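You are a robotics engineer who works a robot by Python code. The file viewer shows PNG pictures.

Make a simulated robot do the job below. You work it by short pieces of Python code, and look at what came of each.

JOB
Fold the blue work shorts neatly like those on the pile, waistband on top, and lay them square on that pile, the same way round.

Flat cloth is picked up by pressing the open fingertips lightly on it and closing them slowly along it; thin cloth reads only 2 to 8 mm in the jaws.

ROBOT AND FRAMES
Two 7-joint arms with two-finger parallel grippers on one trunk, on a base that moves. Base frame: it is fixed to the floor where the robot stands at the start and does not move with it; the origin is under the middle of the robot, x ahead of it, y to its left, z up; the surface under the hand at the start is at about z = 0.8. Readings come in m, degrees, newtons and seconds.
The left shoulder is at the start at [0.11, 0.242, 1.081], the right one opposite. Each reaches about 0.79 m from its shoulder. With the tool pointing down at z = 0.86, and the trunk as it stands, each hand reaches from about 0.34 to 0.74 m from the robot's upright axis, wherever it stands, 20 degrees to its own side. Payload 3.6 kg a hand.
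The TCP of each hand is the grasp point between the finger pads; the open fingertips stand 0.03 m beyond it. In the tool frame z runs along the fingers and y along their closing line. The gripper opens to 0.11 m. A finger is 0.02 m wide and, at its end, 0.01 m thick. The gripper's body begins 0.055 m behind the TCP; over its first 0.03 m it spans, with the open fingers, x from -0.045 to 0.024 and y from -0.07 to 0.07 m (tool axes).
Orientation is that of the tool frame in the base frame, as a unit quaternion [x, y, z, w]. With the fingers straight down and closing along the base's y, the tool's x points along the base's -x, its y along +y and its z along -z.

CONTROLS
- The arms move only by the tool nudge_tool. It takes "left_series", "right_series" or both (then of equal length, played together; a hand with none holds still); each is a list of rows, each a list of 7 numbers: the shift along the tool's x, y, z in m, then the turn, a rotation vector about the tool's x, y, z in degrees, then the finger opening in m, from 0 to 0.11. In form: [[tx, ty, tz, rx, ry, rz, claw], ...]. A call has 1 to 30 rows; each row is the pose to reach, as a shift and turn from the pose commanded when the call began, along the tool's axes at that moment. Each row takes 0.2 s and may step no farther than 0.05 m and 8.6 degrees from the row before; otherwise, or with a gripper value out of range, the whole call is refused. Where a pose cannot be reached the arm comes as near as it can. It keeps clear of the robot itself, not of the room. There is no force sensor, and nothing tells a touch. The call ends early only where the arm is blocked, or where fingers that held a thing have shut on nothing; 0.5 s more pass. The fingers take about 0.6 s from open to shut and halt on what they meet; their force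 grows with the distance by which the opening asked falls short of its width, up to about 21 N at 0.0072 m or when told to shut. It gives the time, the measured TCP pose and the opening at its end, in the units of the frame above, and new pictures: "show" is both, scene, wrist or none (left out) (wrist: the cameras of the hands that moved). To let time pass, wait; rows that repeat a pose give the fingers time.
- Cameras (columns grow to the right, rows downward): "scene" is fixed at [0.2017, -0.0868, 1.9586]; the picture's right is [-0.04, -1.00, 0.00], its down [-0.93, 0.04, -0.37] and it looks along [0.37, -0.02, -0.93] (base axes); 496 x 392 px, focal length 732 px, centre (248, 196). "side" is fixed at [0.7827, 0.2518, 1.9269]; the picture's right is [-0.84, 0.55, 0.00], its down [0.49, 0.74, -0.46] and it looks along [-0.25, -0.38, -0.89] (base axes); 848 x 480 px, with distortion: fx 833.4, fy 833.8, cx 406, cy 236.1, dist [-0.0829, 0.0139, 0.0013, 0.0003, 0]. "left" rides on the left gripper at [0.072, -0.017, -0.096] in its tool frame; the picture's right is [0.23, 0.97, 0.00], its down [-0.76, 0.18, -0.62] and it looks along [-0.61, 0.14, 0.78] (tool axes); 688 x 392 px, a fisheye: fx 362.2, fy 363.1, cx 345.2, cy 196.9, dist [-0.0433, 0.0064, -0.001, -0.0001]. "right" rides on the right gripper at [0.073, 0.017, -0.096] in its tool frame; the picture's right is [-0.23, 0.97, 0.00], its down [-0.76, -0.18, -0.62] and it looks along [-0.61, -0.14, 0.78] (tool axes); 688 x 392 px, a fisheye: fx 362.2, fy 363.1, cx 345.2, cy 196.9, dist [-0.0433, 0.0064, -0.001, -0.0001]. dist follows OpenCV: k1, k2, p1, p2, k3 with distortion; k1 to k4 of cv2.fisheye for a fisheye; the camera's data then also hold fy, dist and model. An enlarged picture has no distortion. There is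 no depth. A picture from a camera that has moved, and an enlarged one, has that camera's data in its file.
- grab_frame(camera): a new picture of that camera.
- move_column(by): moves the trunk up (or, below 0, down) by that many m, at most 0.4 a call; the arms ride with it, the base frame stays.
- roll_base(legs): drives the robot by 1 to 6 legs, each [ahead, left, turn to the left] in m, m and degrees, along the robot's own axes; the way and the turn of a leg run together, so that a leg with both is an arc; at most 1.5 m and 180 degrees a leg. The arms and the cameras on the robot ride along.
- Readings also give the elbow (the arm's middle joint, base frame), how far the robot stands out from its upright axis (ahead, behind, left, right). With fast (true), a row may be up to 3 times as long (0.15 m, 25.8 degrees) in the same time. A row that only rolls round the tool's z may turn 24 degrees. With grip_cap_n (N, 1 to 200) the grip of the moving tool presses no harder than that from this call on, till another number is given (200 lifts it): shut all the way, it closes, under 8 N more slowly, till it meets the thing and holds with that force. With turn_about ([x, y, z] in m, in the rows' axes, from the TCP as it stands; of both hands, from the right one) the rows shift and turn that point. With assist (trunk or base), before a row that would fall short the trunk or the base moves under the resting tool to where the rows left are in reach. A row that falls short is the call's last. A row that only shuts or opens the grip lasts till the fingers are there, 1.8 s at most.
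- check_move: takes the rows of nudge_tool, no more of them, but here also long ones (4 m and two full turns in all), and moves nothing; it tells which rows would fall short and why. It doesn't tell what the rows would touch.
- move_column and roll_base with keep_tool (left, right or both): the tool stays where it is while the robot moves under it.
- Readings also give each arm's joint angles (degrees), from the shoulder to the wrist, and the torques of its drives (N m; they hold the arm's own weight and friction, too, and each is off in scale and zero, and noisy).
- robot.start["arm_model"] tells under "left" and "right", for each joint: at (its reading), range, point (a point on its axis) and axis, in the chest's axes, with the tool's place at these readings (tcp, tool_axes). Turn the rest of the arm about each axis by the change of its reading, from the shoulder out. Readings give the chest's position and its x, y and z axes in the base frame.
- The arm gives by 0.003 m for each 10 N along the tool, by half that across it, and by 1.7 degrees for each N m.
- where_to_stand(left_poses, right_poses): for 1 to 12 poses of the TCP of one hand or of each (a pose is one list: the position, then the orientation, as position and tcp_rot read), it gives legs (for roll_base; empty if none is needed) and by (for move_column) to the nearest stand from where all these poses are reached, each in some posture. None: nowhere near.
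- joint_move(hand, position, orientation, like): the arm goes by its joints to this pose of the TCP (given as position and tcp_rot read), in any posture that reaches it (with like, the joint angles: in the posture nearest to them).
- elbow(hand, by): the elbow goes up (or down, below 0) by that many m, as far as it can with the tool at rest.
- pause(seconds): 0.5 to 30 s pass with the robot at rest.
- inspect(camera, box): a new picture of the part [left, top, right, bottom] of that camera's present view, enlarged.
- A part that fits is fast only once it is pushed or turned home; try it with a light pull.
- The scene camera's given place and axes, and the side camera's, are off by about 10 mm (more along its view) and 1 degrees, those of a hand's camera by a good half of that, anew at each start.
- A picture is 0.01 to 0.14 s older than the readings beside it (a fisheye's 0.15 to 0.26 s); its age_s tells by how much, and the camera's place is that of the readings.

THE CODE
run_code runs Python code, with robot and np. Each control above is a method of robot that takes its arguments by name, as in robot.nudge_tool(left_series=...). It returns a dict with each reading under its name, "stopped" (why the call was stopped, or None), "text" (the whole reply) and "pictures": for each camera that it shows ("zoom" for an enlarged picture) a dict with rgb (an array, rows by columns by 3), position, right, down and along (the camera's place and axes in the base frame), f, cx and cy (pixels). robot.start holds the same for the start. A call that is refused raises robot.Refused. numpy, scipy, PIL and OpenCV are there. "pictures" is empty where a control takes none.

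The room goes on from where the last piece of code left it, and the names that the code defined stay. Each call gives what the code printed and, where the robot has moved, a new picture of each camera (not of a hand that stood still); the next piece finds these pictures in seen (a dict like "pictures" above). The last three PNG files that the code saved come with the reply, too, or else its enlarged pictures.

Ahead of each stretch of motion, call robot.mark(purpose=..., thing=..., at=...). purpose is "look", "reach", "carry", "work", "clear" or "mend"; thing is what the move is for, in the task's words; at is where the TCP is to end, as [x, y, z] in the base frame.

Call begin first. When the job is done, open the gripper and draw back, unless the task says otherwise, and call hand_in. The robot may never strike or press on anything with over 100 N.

Request:
begin()

```text
The code runs in /workdir/runs/start0.
t: 0.0
left_position: [0.5061, 0.1328, 1.1136]
left_tcp_rot: [-0.002, 1.0, 0.004, 0.002]
left_opening: 0.1102
left_joint angles: [141.4, 28.6, -100.5, 89.9, 163.3, -121.4, 102.3]
left_joint torques: [13.1, -0.29, 6.93, -4.03, 0.11, 0.08, 0.2]
left_elbow: [0.3439, 0.3659, 1.2488]
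right_position: [0.3637, -0.2398, 1.0415]
right_tcp_rot: [0.0, 1.0, -0.004, -0.002]
right_opening: 0.1102
right_joint angles: [119.6, 60.3, -72.2, 132.7, -114.1, 136.6, -153.7]
right_joint torques: [10.19, -1.65, 4.72, -2.78, 0.12, -0.04, 0.09]
right_elbow: [0.2798, -0.499, 1.1359]
trunk travel left (down, up): [-0.199, 0.564]
robot x, y, heading: [-0.0013, -0.0013, 0.1]
stands out: [0.56, 0.27, 0.43, 0.57]
chest position: [0.0914, -0.0, 1.0861]
chest axes: [[0.9676, 0.0, -0.2526], [0.0, 1.0, 0.0001], [0.2526, -0.0001, 0.9676]]
at 0 s; pictures: scene, right, left, side
```

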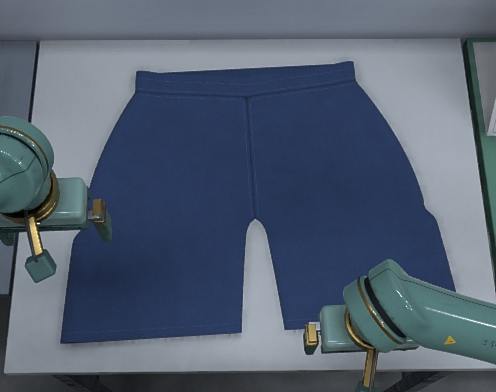

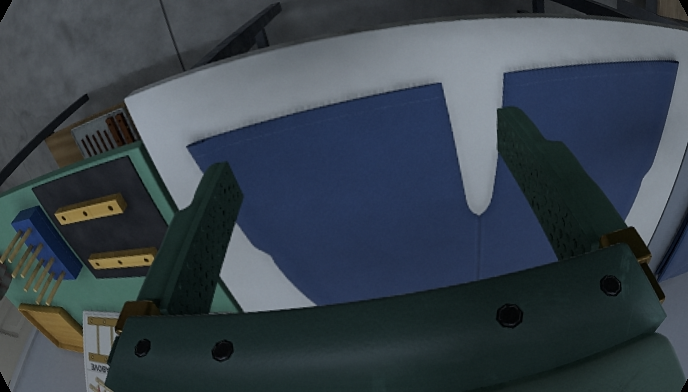

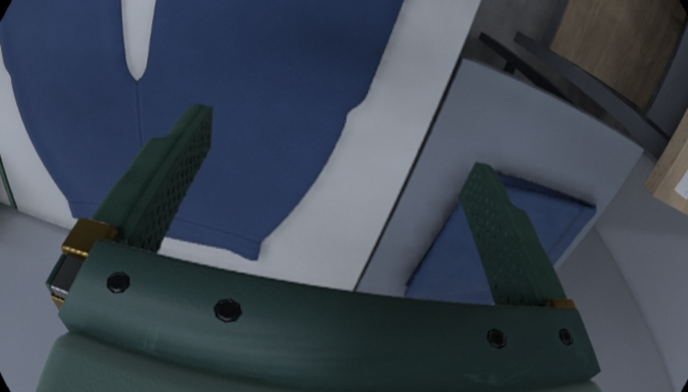

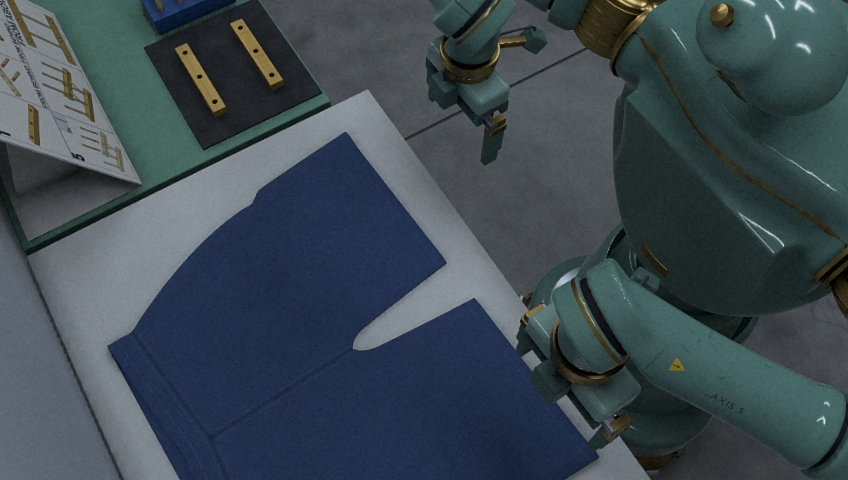

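```python
import numpy as np, cv2, json
from PIL import Image
print(robot.start.keys())
for k,v in robot.start['pictures'].items():
    print(k, {a:(b if a!='rgb' else b.shape) for a,b in v.items()})
print(robot.start['arm_model'])
print(robot.start['text'])
```

```text
dict_keys(['stopped', 'text', 't', 'left_position', 'left_tcp_rot', 'left_opening', 'left_joint angles', 'left_joint torques', 'left_elbow', 'right_position', 'right_tcp_rot', 'right_opening', 'right_joint angles', 'right_joint torques', 'right_elbow', 'trunk travel left (down, up)', 'robot x, y, heading', 'stands out', 'chest position', 'chest axes', 'pictures', 'arm_model'])
scene {'position': array([ 0.2017, -0.0868,  1.9586]), 'right': array([-0.0442, -0.999 ,  0.    ]), 'down': array([-0.9293,  0.0411, -0.367 ]), 'along': array([ 0.3667, -0.0162, -0.9302]), 'f': 731.5, 'cx': 248.0, 'cy': 196.0, 'age_s': 0.114, 'rgb': (392, 496, 3)}
right {'position': array([ 0.2912, -0.2214,  1.1372]), 'right': array([ 0.2292,  0.9734, -0.0064]), 'down': array([ 0.7627, -0.1755,  0.6225]), 'along': array([ 0.6048, -0.1476, -0.7826]), 'f': 362.2, 'cx': 345.2, 'cy': 196.9, 'fy': 363.1, 'dist': array([-0.0433,  0.0064, -0.001 , -0.0001]), 'model': 'fisheye', 'age_s': 0.21, 'rgb': (392, 688, 3)}
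left {'position': array([0.4333, 0.1154, 1.2081]), 'right': array([-0.2288,  0.9734,  0.0064]), 'down': array([0.7581, 0.1741, 0.6285]), 'along': array([ 0.6107,  0.1487, -0.7778]), 'f': 362.2, 'cx': 345.2, 'cy': 196.9, 'fy': 363.1, 'dist': array([-0.0433,  0.0064, -0.001 , -0.0001]), 'model': 'fisheye', 'age_s': 0.204, 'rgb': (392, 688, 3)}
side {'position': array([0.7827, 0.2518, 1.9269]), 'right': array([-0.8375,  0.5464,  0.    ]), 'down': array([ 0.4859,  0.7448, -0.4574]), 'along': array([-0.2499, -0.3831, -0.8893]), 'f': 833.4, 'cx': 406.0, 'cy': 236.1, 'fy': 833.8, 'dist': array([-0.0829,  0.0139,  0.0013,  0.0003,  0.    ]), 'model': 'radial', 'age_s': 0.12, 'rgb': (480, 848, 3)}
{'left': {'at': [141.39, 28.64, -100.53, 89.91, 163.25, -121.35, 102.29], 'range': [[-66.0, 170.0], [-23.0, 147.0], [-147.0, 147.0], [2.0, 144.0], [-164.0, 164.0], [-164.0, 164.0], [-172.0, 172.0]], 'point': [[0.0193, 0.1738, 0.0001], [0.0193, 0.2418, 0.0001], [0.0705, 0.2867, 0.0643], [0.2028, 0.3662, 0.2216], [0.259, 0.3007, 0.2652], [0.3447, 0.1319, 0.3152], [0.3589, 0.1323, 0.2621]], 'axis': [[0.0, -1.0, 0.0001], [-0.7818, 0.0001, 0.6235], [-0.5473, -0.4793, -0.6861], [0.714, 0.1603, -0.6815], [-0.4376, 0.8621, -0.2556], [-0.9473, 0.1783, 0.2662], [-0.2578, -0.0067, 0.9662]], 'slides': [False, False, False, False, False, False, False], 'tcp': [0.3937, 0.1332, 0.1316], 'tool_axes': [[-0.9662, -0.0031, -0.2578], [-0.0047, 1.0, 0.0057], [0.2578, 0.0067, -0.9662]]}, 'right': {'at': [119.63, 60.28, -72.18, 132.74, -114.06, 136.58, -153.69], 'range': [[-66.0, 170.0], [-23.0, 147.0], [-147.0, 147.0], [2.0, 144.0], [-164.0, 164.0], [-164.0, 164.0], [-172.0, 172.0]], 'point': [[0.0193, -0.1736, 0.0002], [0.0193, -0.2416, 0.0002], [0.0596, -0.3229, 0.0231], [0.1702, -0.4988, 0.0964], [0.2021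, -0.4218, 0.1454], [0.2264, -0.2385, 0.2099], [0.2402, -0.2389, 0.1566]], 'axis': [[0.0, -1.0, 0.0001], [0.495, -0.0001, -0.8689], [0.4307, -0.8685, 0.2454], [-0.7021, -0.1516, 0.6957], [0.1242, 0.936, 0.3293], [-0.2444, 0.7728, -0.5857], [0.2504, -0.0072, -0.9681]], 'slides': [False, False, False, False, False, False, False], 'tcp': [0.274, -0.2399, 0.0259], 'tool_axes': [[-0.9681, 0.0006, -0.2504], [0.0024, 1.0, -0.0069], [0.2504, -0.0072, -0.9681]]}}
t: 0.0
left_position: [0.5061, 0.1328, 1.1136]
left_tcp_rot: [-0.002, 1.0, 0.004, 0.002]
left_opening: 0.1102
left_joint angles: [141.4, 28.6, -100.5, 89.9, 163.3, -121.4, 102.3]
left_joint torques: [13.1, -0.29, 6.93, -4.03, 0.11, 0.08, 0.2]
left_elbow: [0.3439, 0.3659, 1.2488]
right_position: [0.3637, -0.2398, 1.0415]
right_tcp_rot: [0.0, 1.0, -0.004, -0.002]
right_opening: 0.1102
right_joint angles: [119.6, 60.3, -72.2, 132.7, -114.1, 136.6, -153.7]
right_joint torques: [10.19, -1.65, 4.72, -2.78, 0.12, -0.04, 0.09]
right_elbow: [0.2798, -0.499, 1.1359]
trunk travel left (down, up): [-0.199, 0.564]
robot x, y, heading: [-0.0013, -0.0013, 0.1]
stands out: [0.56, 0.27, 0.43, 0.57]
chest position: [0.0914, -0.0, 1.0861]
chest axes: [[0.9676, 0.0, -0.2526], [0.0, 1.0, 0.0001], [0.2526, -0.0001, 0.9676]]
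at 0 s; pictures: none, as the robot has not moved
```

```python
r=robot.inspect(camera='left', box=[380,120,640,330])
print({a:(b if a!='rgb' else b.shape) for a,b in r['pictures']['zoom'].items()})
r=robot.inspect(camera='scene', box=[0,0,496,392])
print({a:(b if a!='rgb' else b.shape) for a,b in r['pictures']['zoom'].items()})
```

```text
{'position': array([0.4333, 0.1154, 1.2081]), 'right': array([-0.2288,  0.9734,  0.0064]), 'down': array([0.7581, 0.1741, 0.6285]), 'along': array([ 0.6107,  0.1487, -0.7778]), 'f': 620.7, 'cx': -60.1, 'cy': 267.3, 'age_s': 0.204, 'rgb': (688, 688, 3)}
{'position': array([ 0.2017, -0.0868,  1.9586]), 'right': array([-0.0442, -0.999 ,  0.    ]), 'down': array([-0.9293,  0.0411, -0.367 ]), 'along': array([ 0.3667, -0.0162, -0.9302]), 'f': 731.5, 'cx': 248.0, 'cy': 196.0, 'age_s': 0.114, 'rgb': (392, 496, 3)}
at 0 s; pictures: 002_zoom.png, 003_zoom.png
```

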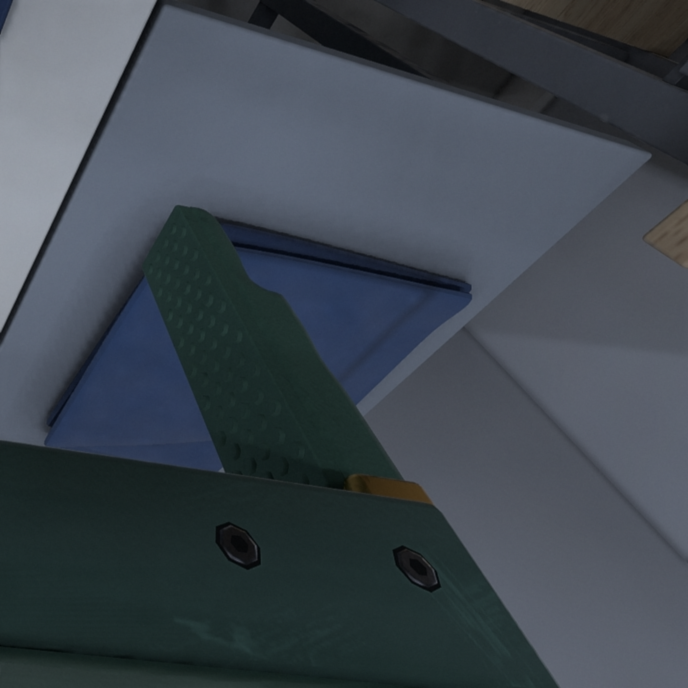

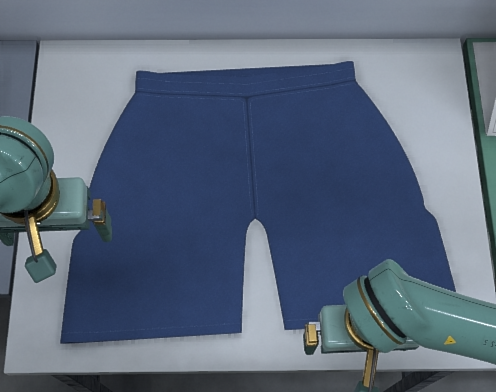

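```python
from scipy.spatial.transform import Rotation as Rot
def ray(c,u,v):
    m=c.get('model')
    K=np.array([[c['f'],0,c['cx']],[0,c.get('fy',c['f']),c['cy']],[0,0,1.]])
    p=np.array([[[u,v]]],float)
    if m=='fisheye':
        x,y=cv2.fisheye.undistortPoints(p,K,np.array(c['dist'],float))[0,0]
    elif m=='radial':
        x,y=cv2.undistortPoints(p,K,np.array(c['dist'],float))[0,0]
    else:
        x,y=(u-c['cx'])/c['f'],(v-c['cy'])/c.get('fy',c['f'])
    d=np.array(c['right'])*x+np.array(c['down'])*y+np.array(c['along'])
    return np.array(c['position'],float),d/np.linalg.norm(d)
def onz(c,u,v,z):
    o,d=ray(c,u,v); return o+d*(z-o[2])/d[2]
def proj(c,P):
    P=np.asarray(P,float); sh=P.shape[:-1]; Q=P.reshape(-1,3)-np.array(c['position'])
    X=Q@np.array(c['right']);Y=Q@np.array(c['down']);Z=Q@np.array(c['along'])
    m=c.get('model'); fx=c['f'];fy=c.get('fy',fx)
    if m=='fisheye':
        r=np.hypot(X,Y)+1e-12; th=np.arctan2(r,Z); k=c['dist']
        td=th*(1+k[0]*th**2+k[1]*th**4+k[2]*th**6+k[3]*th**8)
        x=X/r*td;y=Y/r*td
    else:
        x=X/Z;y=Y/Z
        if m=='radial':
            k1,k2,p1,p2,k3=c['dist'];r2=x*x+y*y;s=1+k1*r2+k2*r2**2+k3*r2**3
            x,y=x*s+2*p1*x*y+p2*(r2+2*x*x),y*s+p1*(r2+2*y*y)+2*p2*x*y
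        x=np.where(Z>0,x,1e3)
    return np.stack([x*fx+c['cx'],y*fy+c['cy']],-1).reshape(*sh,2)
def tri(obs):
    A=np.zeros((3,3));b=np.zeros(3);L=[]
    for c,u,v in obs:
        o,d=ray(c,u,v);M=np.eye(3)-np.outer(d,d);A+=M;b+=M@o;L.append((o,M))
    P=np.linalg.solve(A,b)
    return P,[float(np.linalg.norm(M@(P-o))) for o,M in L]
def top(c,z,x0,x1,y0,y1,s=1000,grid=0.1,gain=1.0):
    # picture: up=+x, left=+y
    xs=np.arange(x1,x0,-1/s);ys=np.arange(y1,y0,-1/s)
    X,Y=np.meshgrid(xs,ys,indexing='ij')
    uv=proj(c,np.stack([X,Y,np.full_like(X,z)],-1)).astype(np.float32)
    im=cv2.remap(c['rgb'],uv[...,0],uv[...,1],cv2.INTER_CUBIC)
    im=np.clip(im.astype(float)*gain,0,255).astype(np.uint8).copy()
    if grid:
        for x in np.arange(np.ceil(x0/grid)*grid,x1,grid):
            r=int(round((x1-x)*s)); im[r:r+1,::4]=(255,255,0); cv2.putText(im,'%.2f'%x,(2,r-2),0,0.4,(255,255,0),1)
        for y in np.arange(np.ceil(y0/grid)*grid,y1,grid):
            q=int(round((y1-y)*s)); im[::4,q:q+1]=(255,255,0); cv2.putText(im,'%.2f'%y,(q+2,12),0,0.4,(255,255,0),1)
    return im
def save(im,n): Image.fromarray(im).save(n)
P0=robot.start['pictures']
sc,sd,cl,cr=P0['scene'],P0['side'],P0['left'],P0['right']
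# crotch, corners
print(tri([(sc,255,219),(sd,354,347),(cr,479,215),(cl,136,80)]))
print(tri([(sc,284,329),(sd,445,264),(cr,442,83)]))
print(tri([(sc,242,333),(sd,475,298),(cr,504,72)]))
print(tri([(sc,61,343),(sd,599,458),(cr,679,62)]))
print(tri([(sc,353,61),(sd,108,346)]))
print(tri([(sc,136,71),(cl,257,260)]))
print(tri([(sd,346,132),(cr,187,146)]))
print('table corner',tri([(sd,368,90),(cr,125,98)]))
save(top(sc,0.8,0.2,1.0,-0.6,0.4,gain=1.3),'a.png')
save(top(cl,0.8,0.2,1.1,-0.2,0.9,gain=1.5),'b.png')
save(top(sd,0.8,0.2,1.0,-0.6,0.4,gain=1.5),'c.png')
```

```text
(array([ 0.62157446, -0.12147484,  0.79898078]), [0.006404956963204562, 0.005399335759177308, 0.00034184036356141165, 0.0014735218059671003])
(array([ 0.43547701, -0.15843625,  0.79231845]), [0.0062318161007925, 0.008503692657690956, 0.002837412204978811])
(array([ 0.43092699, -0.08947333,  0.79566375]), [0.005005559327945515, 0.006823823217254034, 0.0027096513353135985])
(array([0.42694759, 0.19479172, 0.80265895]), [0.006032487127612121, 0.007081059246101622, 0.0019669018235464043])
(array([ 0.92023171, -0.31542441,  0.79900611]), [0.004566444354119863, 0.004566444354119909])
(array([0.89391711, 0.08009406, 0.828226  ]), [0.002350044457481068, 0.002350044457481038])
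(array([ 0.44120356, -0.45191331,  0.79159956]), [2.808279473224462e-05, 2.8082794732266527e-05])
table corner (array([ 0.35925937, -0.51711498,  0.77499255]), [0.001070226273591461, 0.0010702262735913794])
at 0 s; pictures: a.png, b.png, c.png
```

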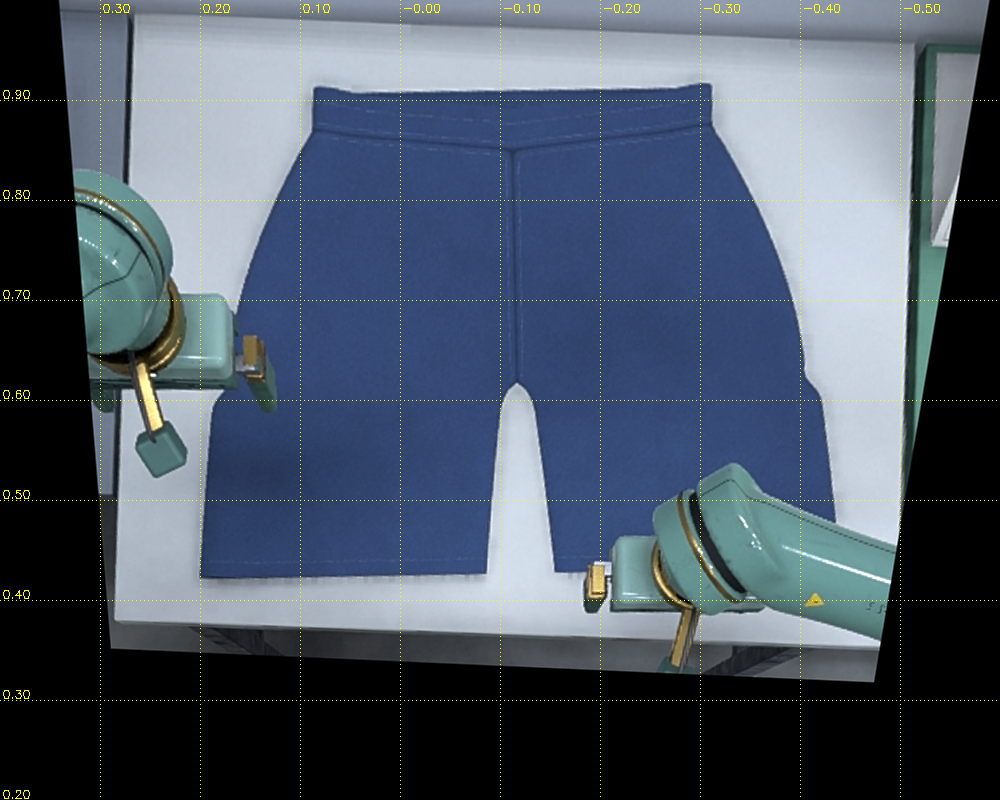

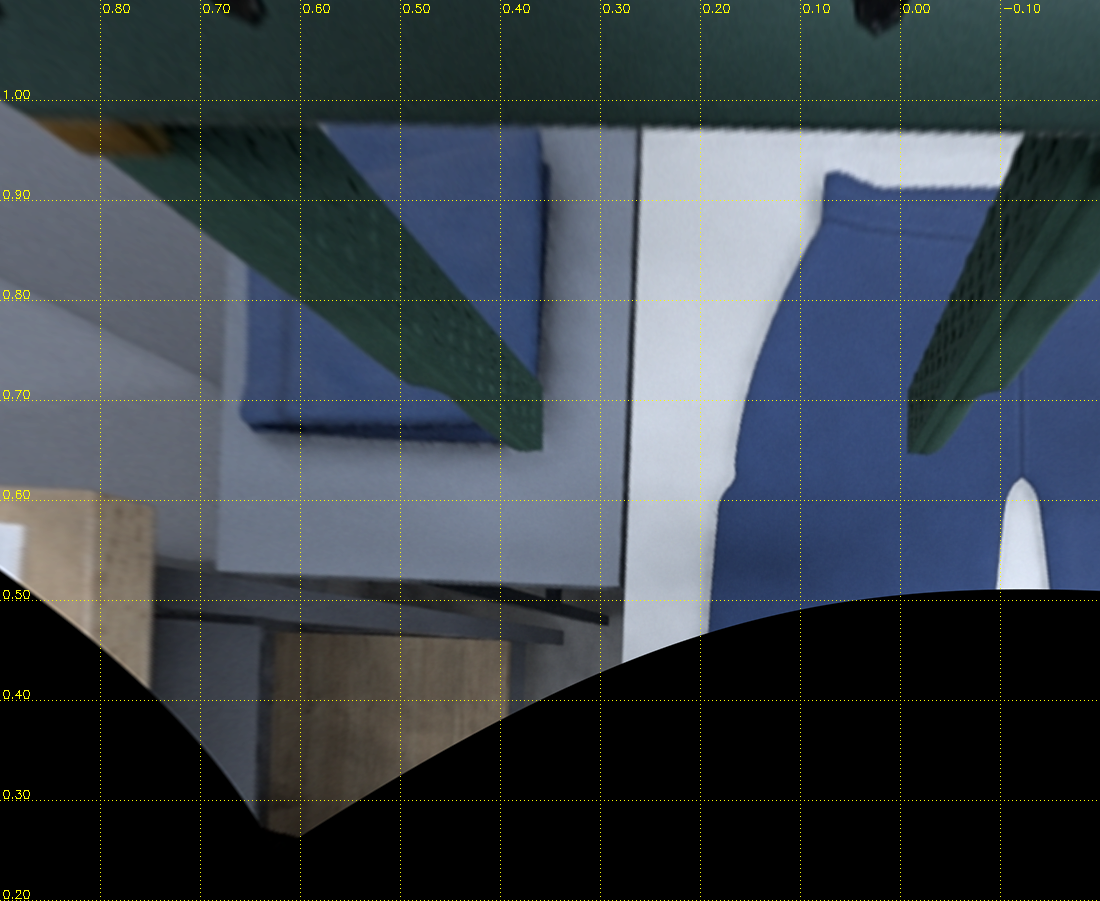

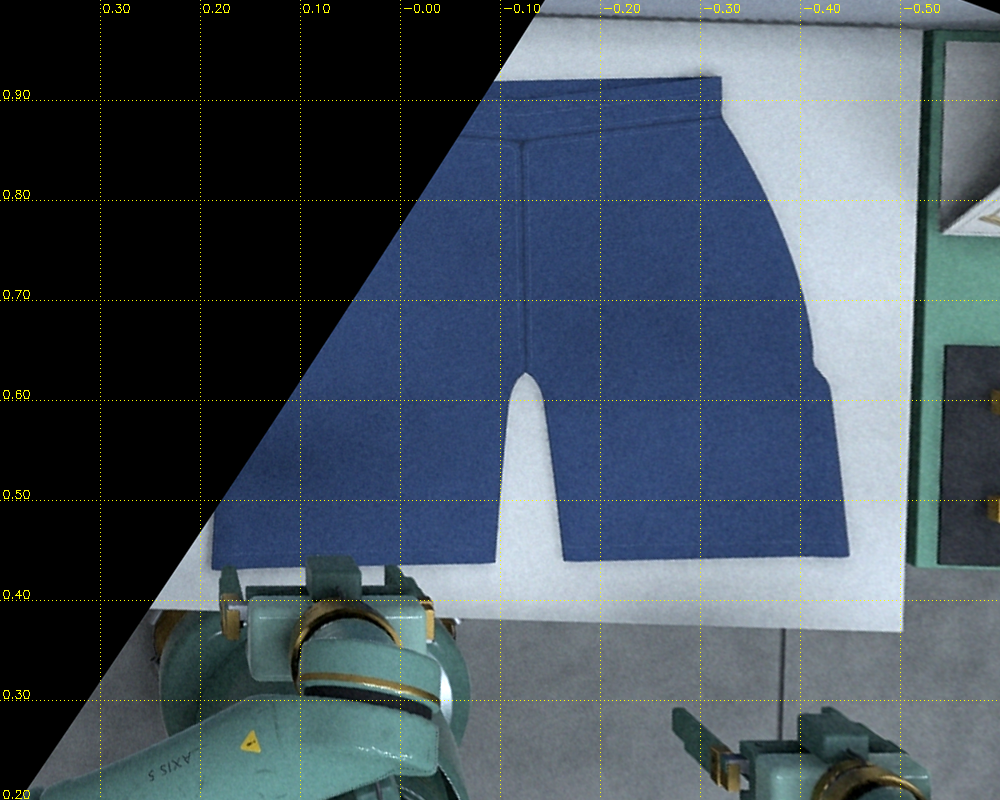

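```python
def zoom(cam,box,name=None,gain=1.0,norm=False):
    z=robot.inspect(camera=cam,box=box)['pictures']['zoom']
    if name:
        im=z['rgb'].astype(float)*gain
        save(np.clip(im,0,255).astype(np.uint8),name)
    return z
z1=zoom('left',[490,160,610,280],'a.png',2.0)
z2=zoom('left',[390,200,510,320],'b.png',2.0)
z3=zoom('scene',[110,40,380,200],'c.png',1.7)
```

```text
at 0 s; pictures: a.png, b.png, c.png
```

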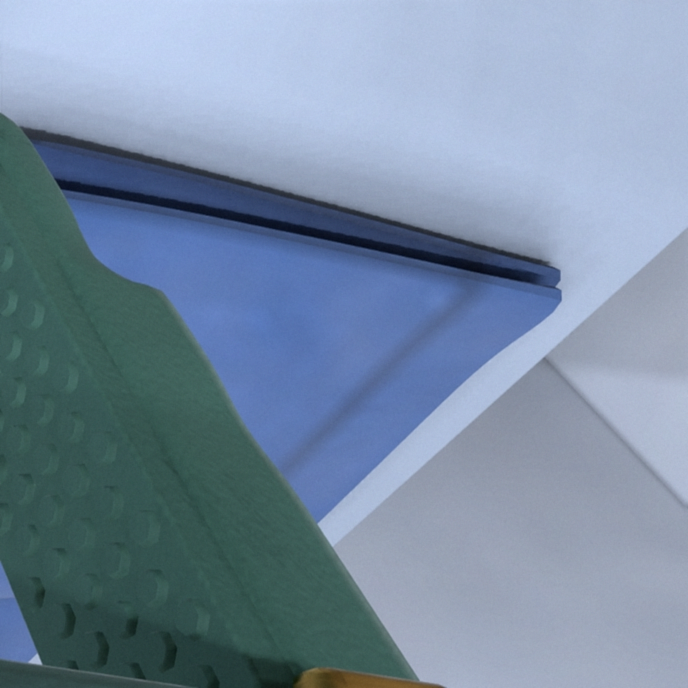

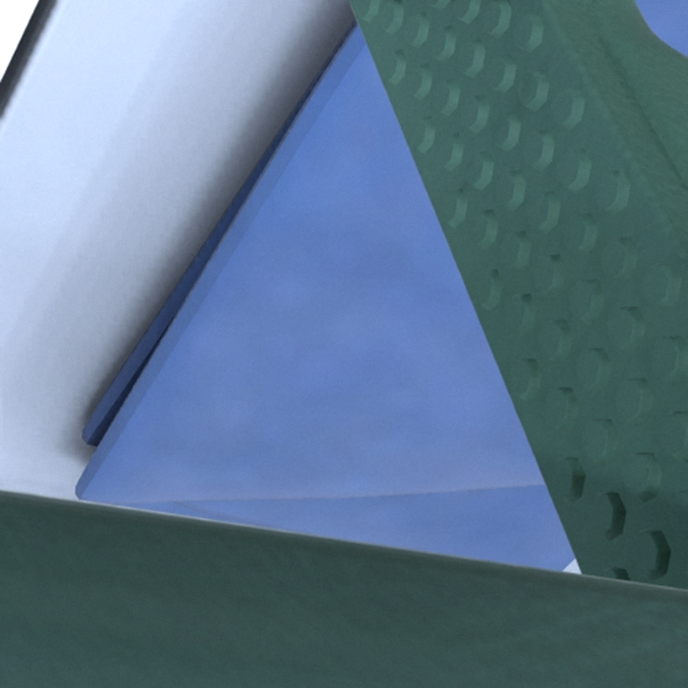

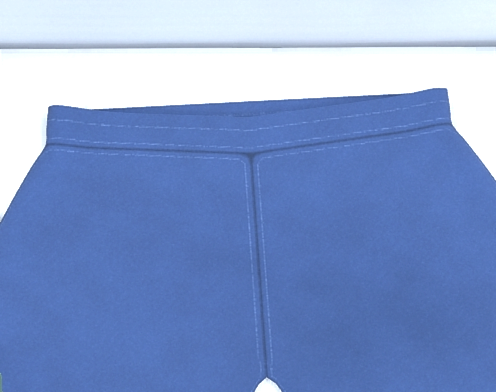

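```python
z1=zoom('side',[480,180,780,480],'a.png',2.2)
z2=zoom('right',[100,0,400,200],'b.png',2.2)
z3=zoom('scene',[0,300,496,392],'c.png',2.5)
def Q(yaw=0,lean=0,side=0):
    # yaw about base z; lean: fingers toward +x (before yaw); side: fingers toward +y (before yaw)
    R0=Rot.from_quat([0,1,0,0])
    return (Rot.from_euler('z',yaw,degrees=True)*Rot.from_euler('x',side,degrees=True)*Rot.from_euler('y',-lean,degrees=True)*R0)
def pose(p,R): return [float(a) for a in p]+[float(a) for a in R.as_quat()]
print(Q(0,30,0).apply([0,0,1]),Q(0,0,30).apply([0,0,1]))
for lean in (0,20,35):
    r=robot.where_to_stand(left_poses=[pose([0.89,-0.29,0.825],Q(0,lean))],right_poses=[pose([0.46,-0.42,0.825],Q())])
    print(lean,'L far',r['text'])
    r=robot.where_to_stand(right_poses=[pose([0.89,-0.29,0.825],Q(0,lean))],left_poses=[pose([0.46,-0.42,0.825],Q())])
    print(lean,'R far',r['text'])
```

```text
[ 0.5        0.        -0.8660254] [ 0.         0.5       -0.8660254]
0 L far legs: [[0.15, -0.225, 0.0], [0.0, 0.0, -60.0]]
by: 0.0
0 R far legs: None
by: None
20 L far legs: [[0.15, -0.3, 0.0], [0.0, 0.0, -30.0]]
by: 0.0
20 R far legs: [[0.15, -0.675, 0.0], [0.0, 0.0, 60.0]]
by: -0.1
35 L far legs: [[0.15, -0.225, 0.0], [0.0, 0.0, -30.0]]
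by: 0.0
35 R far legs: [[0.225, -0.225, 0.0]]
by: 0.1
at 0 s; pictures: scene, side, a.png, b.png, c.png
```

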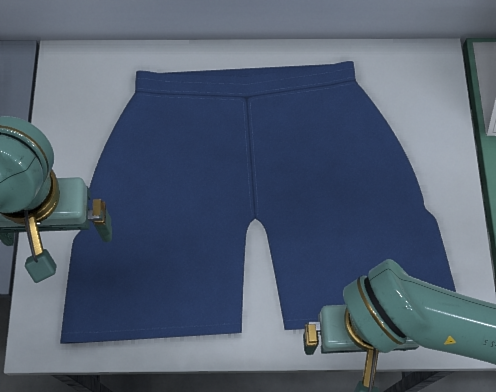

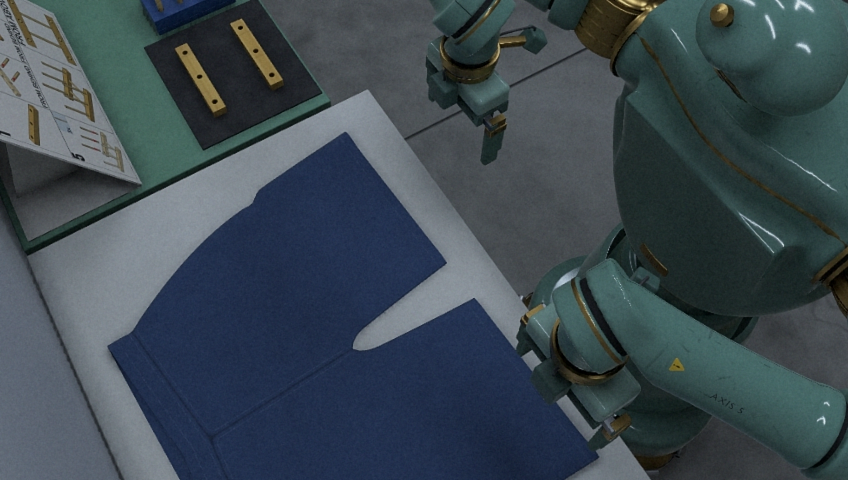

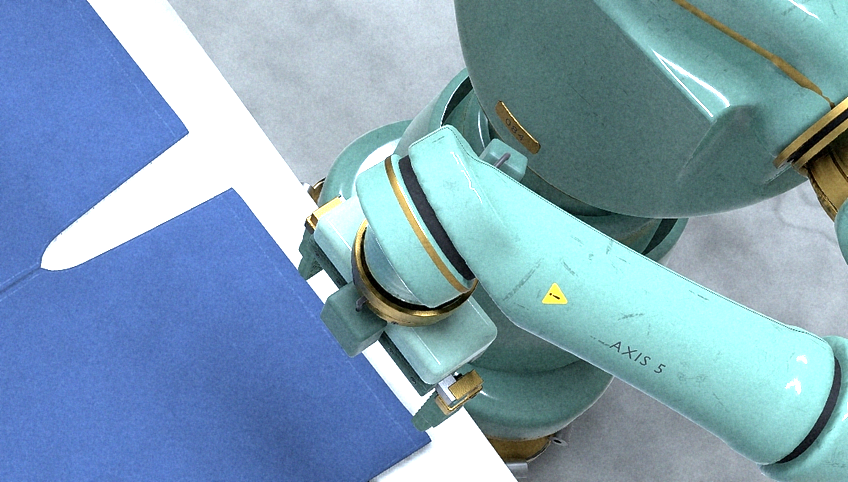

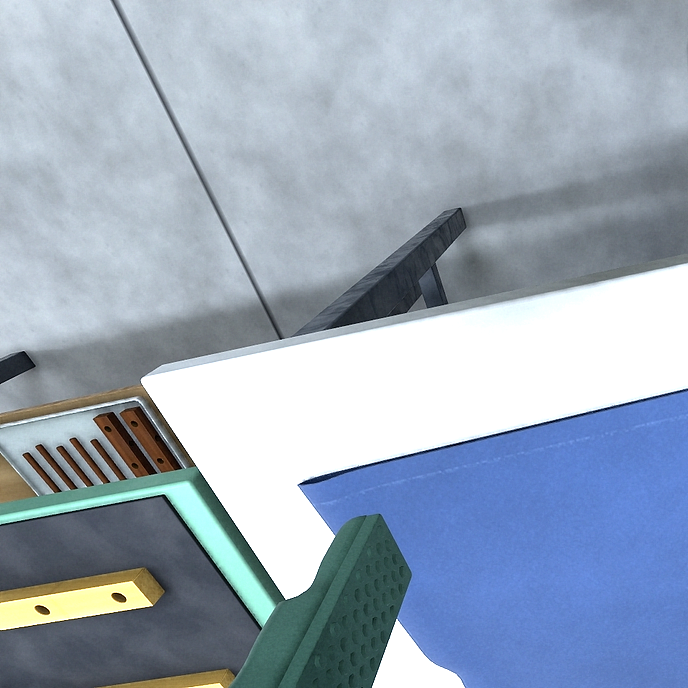

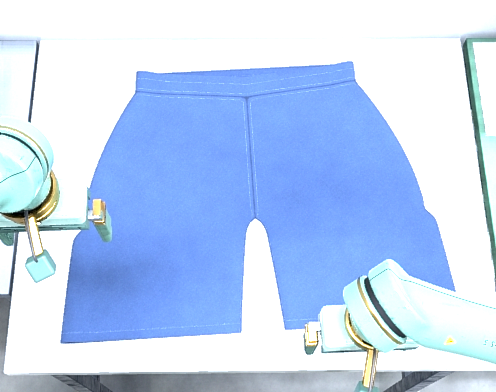

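```python
AM=robot.start['arm_model']
def fk(side,q):
    m=AM[side]; dq=np.radians(np.array(q)-np.array(m['at']))
    R=np.eye(3);t=np.zeros(3);pts=[];axs=[]
    for i in range(7):
        a=np.array(m['axis'][i]);a=a/np.linalg.norm(a);p=np.array(m['point'][i])
        pts.append(R@p+t);axs.append(R@a)
        K=np.array([[0,-a[2],a[1]],[a[2],0,-a[0]],[-a[1],a[0],0]])
        Ri=np.eye(3)+np.sin(dq[i])*K+(1-np.cos(dq[i]))*K@K
        t=t+R@(p-Ri@p);R=R@Ri
    return R@np.array(m['tcp'])+t, R@np.array(m['tool_axes']).T, np.array(pts),np.array(axs)
CH0=np.array(robot.start['chest position']);CA0=np.array(robot.start['chest axes']).T
def chest(b,dz=0):
    Rz=Rot.from_euler('z',b[2],degrees=True).as_matrix()
    return np.array([b[0],b[1],dz])+Rz@CH0, Rz@CA0
def ik(side,b,p,R,q0,it=80,dz=0):
    cp,cR=chest(b,dz); pt=cR.T@(np.array(p)-cp);Rt=cR.T@R.as_matrix()
    q=np.array(q0,float);rg=np.array(AM[side]['range']);mid=rg.mean(1);hw=(rg[:,1]-rg[:,0])/2
    for k in range(it):
        P,Rr,pts,axs=fk(side,q)
        e=np.r_[pt-P,0.3*Rot.from_matrix(Rt@Rr.T).as_rotvec()]
        J=np.vstack([np.cross(axs,P-pts).T,0.3*axs.T])
        u=(q-mid)/hw
        w=1/(1+20*np.abs(u)**12)
        Ji=(w[:,None]*J.T)@np.linalg.inv(J@(w[:,None]*J.T)+1e-4*np.eye(6))
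        d=Ji@e+((np.eye(7)-Ji@J)@(-0.15*u**5) if k<it-10 else 0)
        s=np.max(np.abs(d)); d=d*min(1,0.25/max(s,1e-9))
        q=np.clip(q+np.degrees(d),rg[:,0]+1,rg[:,1]-1)
    P,Rr,pts,axs=fk(side,q)
    err=np.linalg.norm(pt-P)+0.3*np.linalg.norm(Rot.from_matrix(Rt@Rr.T).as_rotvec())
    return q,err,(cR@pts.T).T+cp
for s in ('left','right'):
    P,Rr,_,_=fk(s,robot.start[s+'_joint angles']);print(CH0+CA0@P,Rot.from_matrix(CA0@Rr).as_quat())
print('foot R',onz(z2,460,215,0))
for u,v in [(480,35),(517,36)]: print(onz(cl,u,v,0))
print('cart',onz(cl,549,52,0.2),onz(cl,647,188,0.8),onz(cl,647,188,0.9))
print('side table corner',tri([(sc,8,294),(cl,463,59)]))
zz=zoom('left',[380,120,640,330])
save(top(zz,0.83,0.55,1.0,0.25,0.72,s=1800,grid=0.05,gain=2),'a.png')
zoom('left',[460,0,688,230],'b.png',2)
```

```text
[0.5054069  0.13292615 1.11418904] [-0.0010117   0.9999898   0.00353543  0.00262357]
[ 0.3632488  -0.24007058  1.0417975 ] [ 8.89203764e-04  9.99992240e-01 -3.57145239e-03 -1.40484661e-03]
foot R [ 0.38969881 -0.46190122  0.        ]
[0.56942303 0.63965142 0.        ]
[0.51873691 0.77990732 0.        ]
cart [0.50775825 0.80228595 0.2       ] [0.59829256 0.76958098 0.8       ] [0.55786312 0.6092818  0.9       ]
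side table corner (array([0.53454575, 0.32336695, 0.69645169]), [0.002361882580358571, 0.002361882580358561])
at 0 s; pictures: a.png, b.png
```

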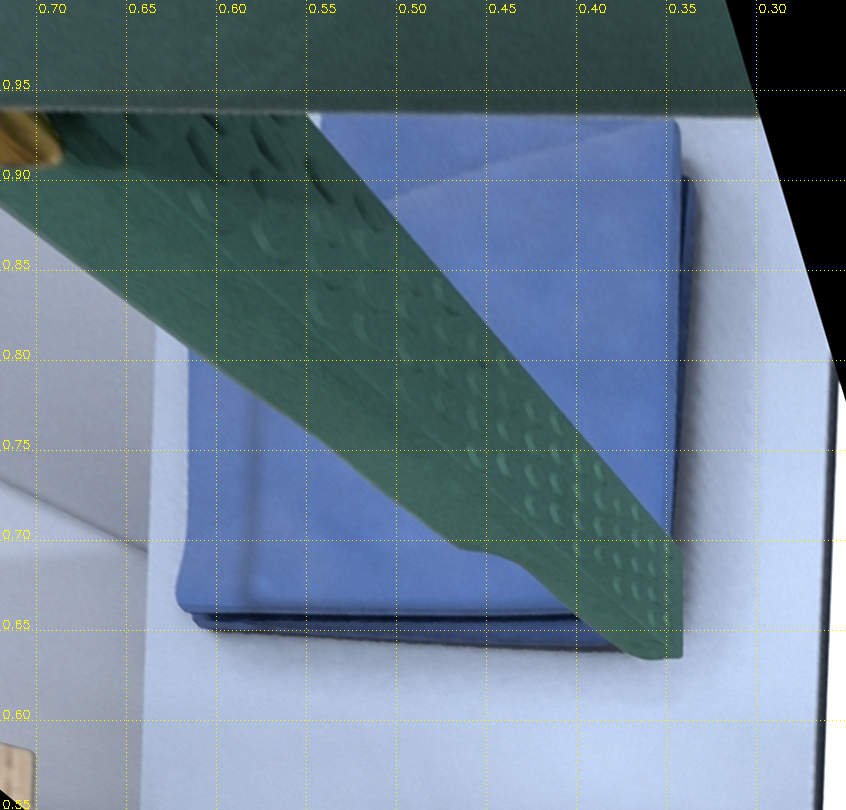

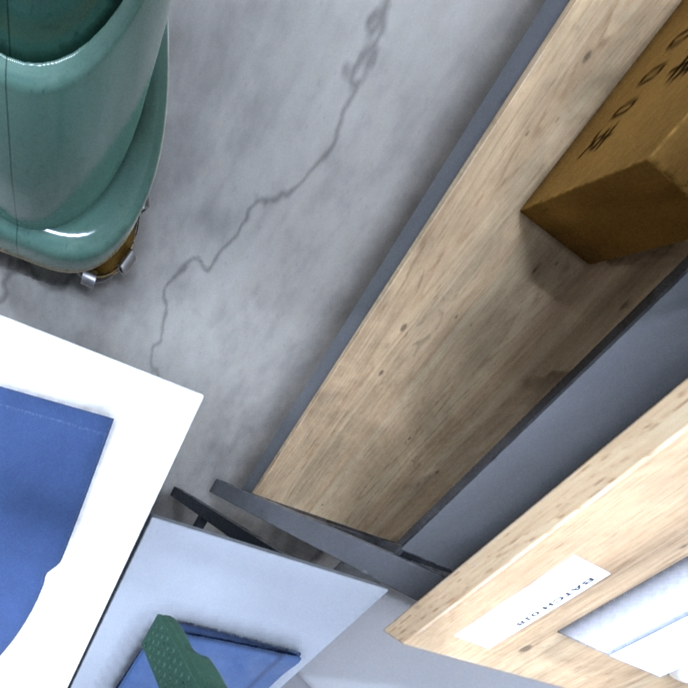

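```python
zb=zoom('left',[460,0,688,230])
for n,(u,v,z) in dict(w1=(90,284,0.06),w2=(130,265,0.06),w3=(147,207,0.06),sk=(100,262,0.15),sk2=(150,200,0.15),sk3=(167,100,0.15),sk4=(40,268,0.15),sk5=(0,250,0.15),leg1=(175,490,0),leg2=(215,485,0),shelf=(254,488,0.18),shelf2=(545,0,0.18),top=(387,631,0.8),top2=(688,378,0.8)).items():
    p=onz(zb,u,v,z);print(n,p.round(3),np.hypot(*p[:2]).round(3))
zs=zoom('side',[480,180,780,480])
for n,(u,v,z) in dict(w1=(307,185,0.06),w2=(520,475,0.06),w3=(565,440,0.06),sk=(500,440,0.15),sk2=(400,121,0.15),sk3=(615,375,0.15),sk4=(330,170,0.15)).items():
    p=onz(zs,u,v,z);print(n,p.round(3),np.hypot(*p[:2]).round(3))
qL=np.array(robot.start['left_joint angles']);qR=np.array(robot.start['right_joint angles'])
def track(side,q,items,verbose=False):
    worst=0;out=[]
    for b,p,R in items:
        q,e,pts=ik(side,b,p,R,q,it=30);worst=max(worst,e);out.append((q,e,pts))
    return q,worst,out
def interp(b0,p0,R0,b1,p1,R1,n):
    dr=(R1*R0.inv()).as_rotvec()
    return [(np.array(b0)+(np.array(b1)-b0)*t,np.array(p0)+(np.array(p1)-p0)*t,Rot.from_rotvec(dr*t)*R0) for t in np.linspace(0,1,n+1)[1:]]
for b in [(0.1,-0.2,-15),(0.1,-0.2,-25),(0.1,-0.27,-15),(0.1,-0.27,-25),(0.07,-0.27,-25)]:
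  for lean in (15,30):
    q,w,o=track('left',qL,interp((0,0,0),robot.start['left_position'],Q(),b,(0.895,-0.29,0.825),Q(0,lean),6))
    print(b,lean,q.round(),round(o[-1][1],4))
  q,w,o=track('right',qR,interp((0,0,0),robot.start['right_position'],Q(),b,(0.462,-0.42,0.825),Q(0,0),6))
  print('   R',q.round(),round(o[-1][1],4),o[-1][2][3].round(2))
```

```text
w1 [0.183 0.183 0.06 ] 0.259
w2 [0.132 0.268 0.06 ] 0.299
w3 [0.045 0.272 0.06 ] 0.276
sk [0.167 0.189 0.15 ] 0.253
sk2 [0.066 0.262 0.15 ] 0.27
sk3 [-0.04   0.245  0.15 ] 0.248
sk4 [0.206 0.061 0.15 ] 0.215
sk5 [ 0.202 -0.03   0.15 ] 0.204
leg1 [0.567 0.65  0.   ] 0.862
leg2 [0.519 0.783 0.   ] 0.94
shelf [0.486 0.807 0.18 ] 0.942
shelf2 [-0.246  0.796  0.18 ] 0.833
top [0.595 0.756 0.8  ] 0.962
top2 [0.263 0.759 0.8  ] 0.803
w1 [ 0.113 -0.261  0.06 ] 0.284
w2 [0.127 0.253 0.06 ] 0.283
w3 [0.042 0.251 0.06 ] 0.254
sk [0.15  0.203 0.15 ] 0.253
sk2 [-0.035 -0.243  0.15 ] 0.246
sk3 [-0.039  0.222  0.15 ] 0.225
sk4 [ 0.102 -0.237  0.15 ] 0.258
(0.1, -0.2, -15) 15 [ 97. -11. -71.   3.  83. -79.  53.] 0.0587
(0.1, -0.2, -15) 30 [ 95. -10. -76.   9.  72. -67.  58.] 0.014
   R [ 112.   34. -112.  125. -120.   86. -129.] 0.0 [ 0.37 -0.68  1.11]
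(0.1, -0.2, -25) 15 [ 96.   4. -70.  11.  86. -85.  58.] 0.0065
(0.1, -0.2, -25) 30 [ 90.  20. -76.  49.  73. -83.  81.] 0.0
   R [ 114.   19. -112.  115. -113.   82. -134.] 0.0 [ 0.34 -0.66  1.12]
(0.1, -0.27, -15) 15 [ 96.  -3. -68.   8.  84. -82.  50.] 0.0246
(0.1, -0.27, -15) 30 [ 91.  11. -75.  40.  72. -78.  70.] 0.0
   R [ 112.   20. -110.  122. -118.   85. -119.] 0.0 [ 0.41 -0.69  1.11]
(0.1, -0.27, -25) 15 [ 91.  25. -72.  42.  91. -93.  69.] 0.0
(0.1, -0.27, -25) 30 [ 88.  33. -76.  63.  75. -84.  82.] 0.0
   R [ 113.    7. -110.  111. -113.   82. -126.] 0.0 [ 0.38 -0.68  1.12]
(0.07, -0.27, -25) 15 [ 96.  11. -67.  11.  85. -84.  50.] 0.0081
(0.07, -0.27, -25) 30 [ 89.  28. -74.  49.  74. -79.  73.] 0.0
   R [ 113.    5. -110.  104. -110.   82. -132.] 0.0 [ 0.35 -0.67  1.12]
at 0 s; pictures: 019_zoom.png, 020_zoom.png
```

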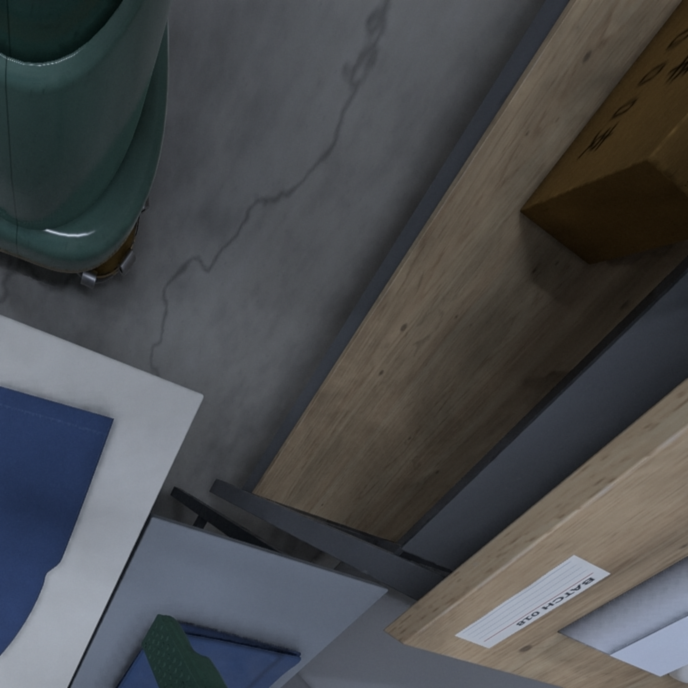

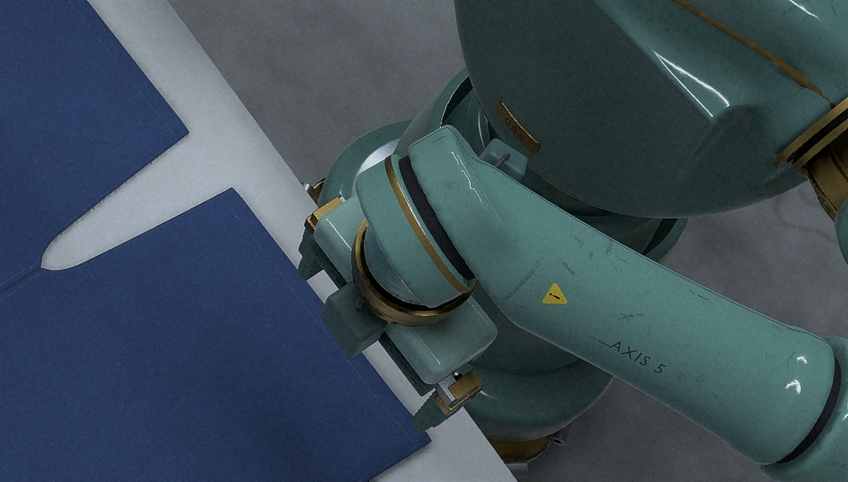

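```python
ST=dict(robot.start)
CMD={s:(np.array(ST[s+'_position']),Rot.from_quat(ST[s+'_tcp_rot']),0.11) for s in ('left','right')}
def torow(P0,R0,P,R,o):
    return [float(a) for a in np.r_[R0.inv().apply(np.array(P)-P0),np.degrees((R0.inv()*R).as_rotvec()),o]]
def rebase(p,R,bfrom,bto):
    Rz=Rot.from_euler('z',bto[2]-bfrom[2],degrees=True)
    return Rz.apply(np.array(p)-[bfrom[0],bfrom[1],0])+[bto[0],bto[1],0],Rz*R
def chk(L=None,R=None):
    kw={}
    for s,W in (('left',L),('right',R)):
        if W: kw[s+'_series']=[torow(CMD[s][0],CMD[s][1],p,r,o) for p,r,o in W]
    try: return robot.check_move(**kw)['text']
    except robot.Refused as e: return 'REFUSED '+str(e)
for x in (0.68,0.72,0.76,0.80,0.86,0.92):
    print(x,chk(L=[([x,0.242,0.825],Q(),0.05)]))
```

```text
0.68 every row is in reach
0.72 left hand would fall short: row 1 (row 1: the arm is stretched; short by 0.015 m and 0.0 degrees; the last pose is in reach with the trunk moved by -0.15 m; with assist the robot looks for a place from which the rows are in reach)
0.76 left hand would fall short: row 1 (row 1: the arm is stretched; short by 0.073 m and 0.0 degrees; the last pose is in reach with the trunk moved by -0.15 m; with assist the robot looks for a place from which the rows are in reach)
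0.8 left hand would fall short: row 1 (row 1: the arm is stretched; short by 0.126 m and 0.0 degrees; no clear posture reaches the last pose from here; it does with the base 0.1 m ahead and 0.0 to the left and the trunk moved by -0.15; with assist the robot looks for a place from which the rows are in reach)
0.86 left hand would fall short: row 1 (row 1: the arm is stretched; short by 0.2 m and 0.0 degrees; no clear posture reaches the last pose from here; it does with the base 0.2 m ahead and 0.0 to the left; with assist the robot looks for a place from which the rows are in reach)
0.92 left hand would fall short: row 1 (row 1: the arm is stretched; short by 0.267 m and 0.0 degrees; no clear posture reaches the last pose from here; it does with the base 0.2 m ahead and 0.0 to the left and the trunk moved by -0.15; with assist the robot looks for a place from which the rows are in reach)
at 0 s; pictures: scene, side
```

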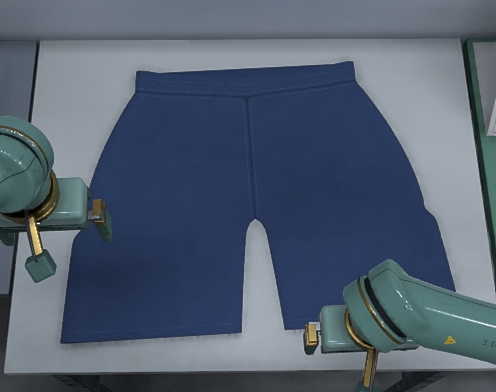

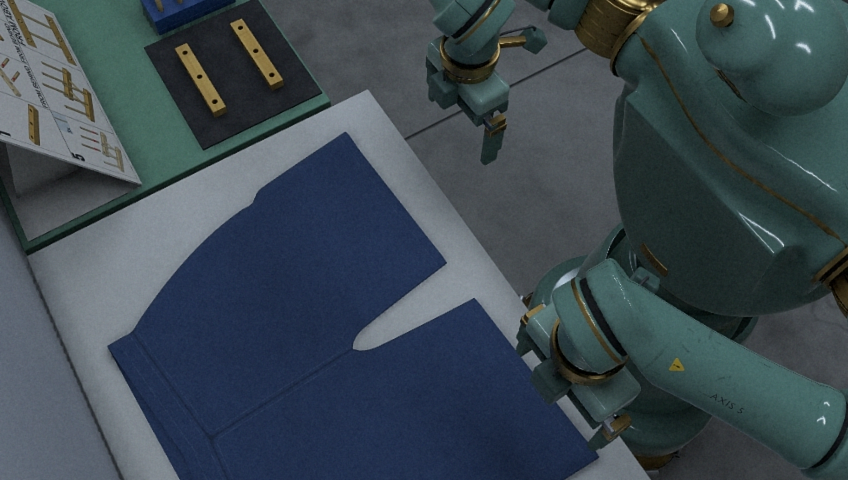

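```python
B=np.array(ST['robot x, y, heading'],float)
def chkb(b,L,R):
    f=lambda W:[(*rebase(p,r,b,B),o) for p,r,o in W]
    return chk(f(L),f(R))
def short(t): return t[:230]
for b in [(0.10,-0.25,-22),(0.10,-0.2,-30),(0.10,-0.12,-35),(0.10,-0.05,-40),(0.10,0.0,-45)]:
    for lean in (25,35):
        print('start',b,lean,short(chkb(b,[([0.885,-0.29,0.825],Q(0,lean),0.05)],[([0.462,-0.42,0.825],Q(),0.05)])))
for b in [(0.11,0.24,-40),(0.11,0.30,-40),(0.11,0.36,-40),(0.11,0.30,-48),(0.11,0.36,-48),(0.11,0.24,-30),(0.11,0.3,-30)]:
    for roll in (30,45):
        print('end',b,roll,short(chkb(b,[([0.88,0.06,0.84],Q(0,35,-45),0.05)],[([0.45,0.165,0.84],Q(0,0,-roll),0.05)])))
```

```text
start (0.1, -0.25, -22) 25 every row is in reach
start (0.1, -0.25, -22) 35 every row is in reach
start (0.1, -0.2, -30) 25 every row is in reach
start (0.1, -0.2, -30) 35 every row is in reach
start (0.1, -0.12, -35) 25 every row is in reach
start (0.1, -0.12, -35) 35 every row is in reach
start (0.1, -0.05, -40) 25 every row is in reach
start (0.1, -0.05, -40) 35 every row is in reach
start (0.1, 0.0, -45) 25 right hand would fall short: row 1 (row 1: joint 7 at its end (1 is at the shoulder); short by 0.038 m and 5.0 degrees; another posture of the arm reaches the last pose; with assist the robot looks for a place from which the rows 
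start (0.1, 0.0, -45) 35 right hand would fall short: row 1 (row 1: joint 7 at its end (1 is at the shoulder); short by 0.038 m and 5.0 degrees; another posture of the arm reaches the last pose; with assist the robot looks for a place from which the rows 
end (0.11, 0.24, -40) 30 right hand would fall short: row 1 (row 1: the arm would meet the robot's body; short by 0.222 m and 24.0 degrees; no clear posture reaches the last pose from here; it does with the base -0.071 m ahead and 0.071 to the left; it do
end (0.11, 0.24, -40) 45 right hand would fall short: row 1 (row 1: the arm would meet the robot's body; short by 0.246 m and 33.0 degrees; no clear posture reaches the last pose from here; it does with the base -0.141 m ahead and 0.141 to the left; with 
end (0.11, 0.3, -40) 30 right hand would fall short: row 1 (row 1: joint 2, 5 at its end (1 is at the shoulder); short by 0.007 m and 1.0 degrees; the last pose is in reach with the trunk moved by 0.05 m; with assist the robot looks for a place from whic
end (0.11, 0.3, -40) 45 right hand would fall short: row 1 (row 1: the arm would meet the robot's body; short by 0.154 m and 23.0 degrees; no clear posture reaches the last pose from here; it does with the base -0.071 m ahead and 0.071 to the left; it do
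end (0.11, 0.36, -40) 30 every row is in reach
end (0.11, 0.36, -40) 45 right hand would fall short: row 1 (row 1: joint 2, 5 at its end (1 is at the shoulder); short by 0.004 m and 1.0 degrees; another posture of the arm reaches the last pose; with assist the robot looks for a place from which the ro
end (0.11, 0.3, -48) 30 right hand would fall short: row 1 (row 1: the arm would meet the robot's body; short by 0.197 m and 24.0 degrees; no clear posture reaches the last pose from here; it does with the base -0.071 m ahead and 0.071 to the left; it do
end (0.11, 0.3, -48) 45 right hand would fall short: row 1 (row 1: the arm would meet the robot's body; short by 0.231 m and 33.0 degrees; no clear posture reaches the last pose from here; it does with the base -0.141 m ahead and 0.141 to the left; it do
end (0.11, 0.36, -48) 30 every row is in reach
end (0.11, 0.36, -48) 45 right hand would fall short: row 1 (row 1: joint 2, 5 at its end (1 is at the shoulder); short by 0.045 m and 7.0 degrees; no clear posture reaches the last pose from here; it does with the base 0.0 m ahead and 0.1 to the left; it
end (0.11, 0.24, -30) 30 right hand would fall short: row 1 (row 1: the arm would meet the robot's body; short by 0.142 m and 15.0 degrees; the last pose is in reach with the trunk moved by 0.05 m; with assist the robot looks for a place from which the ro
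end (0.11, 0.24, -30) 45 right hand would fall short: row 1 (row 1: the arm would meet the robot's body; short by 0.172 m and 23.0 degrees; no clear posture reaches the last pose from here; it does with the base -0.071 m ahead and 0.071 to the left; it do
end (0.11, 0.3, -30) 30 every row is in reach
end (0.11, 0.3, -30) 45 every row is in reach
at 0 s; pictures: scene, side
```

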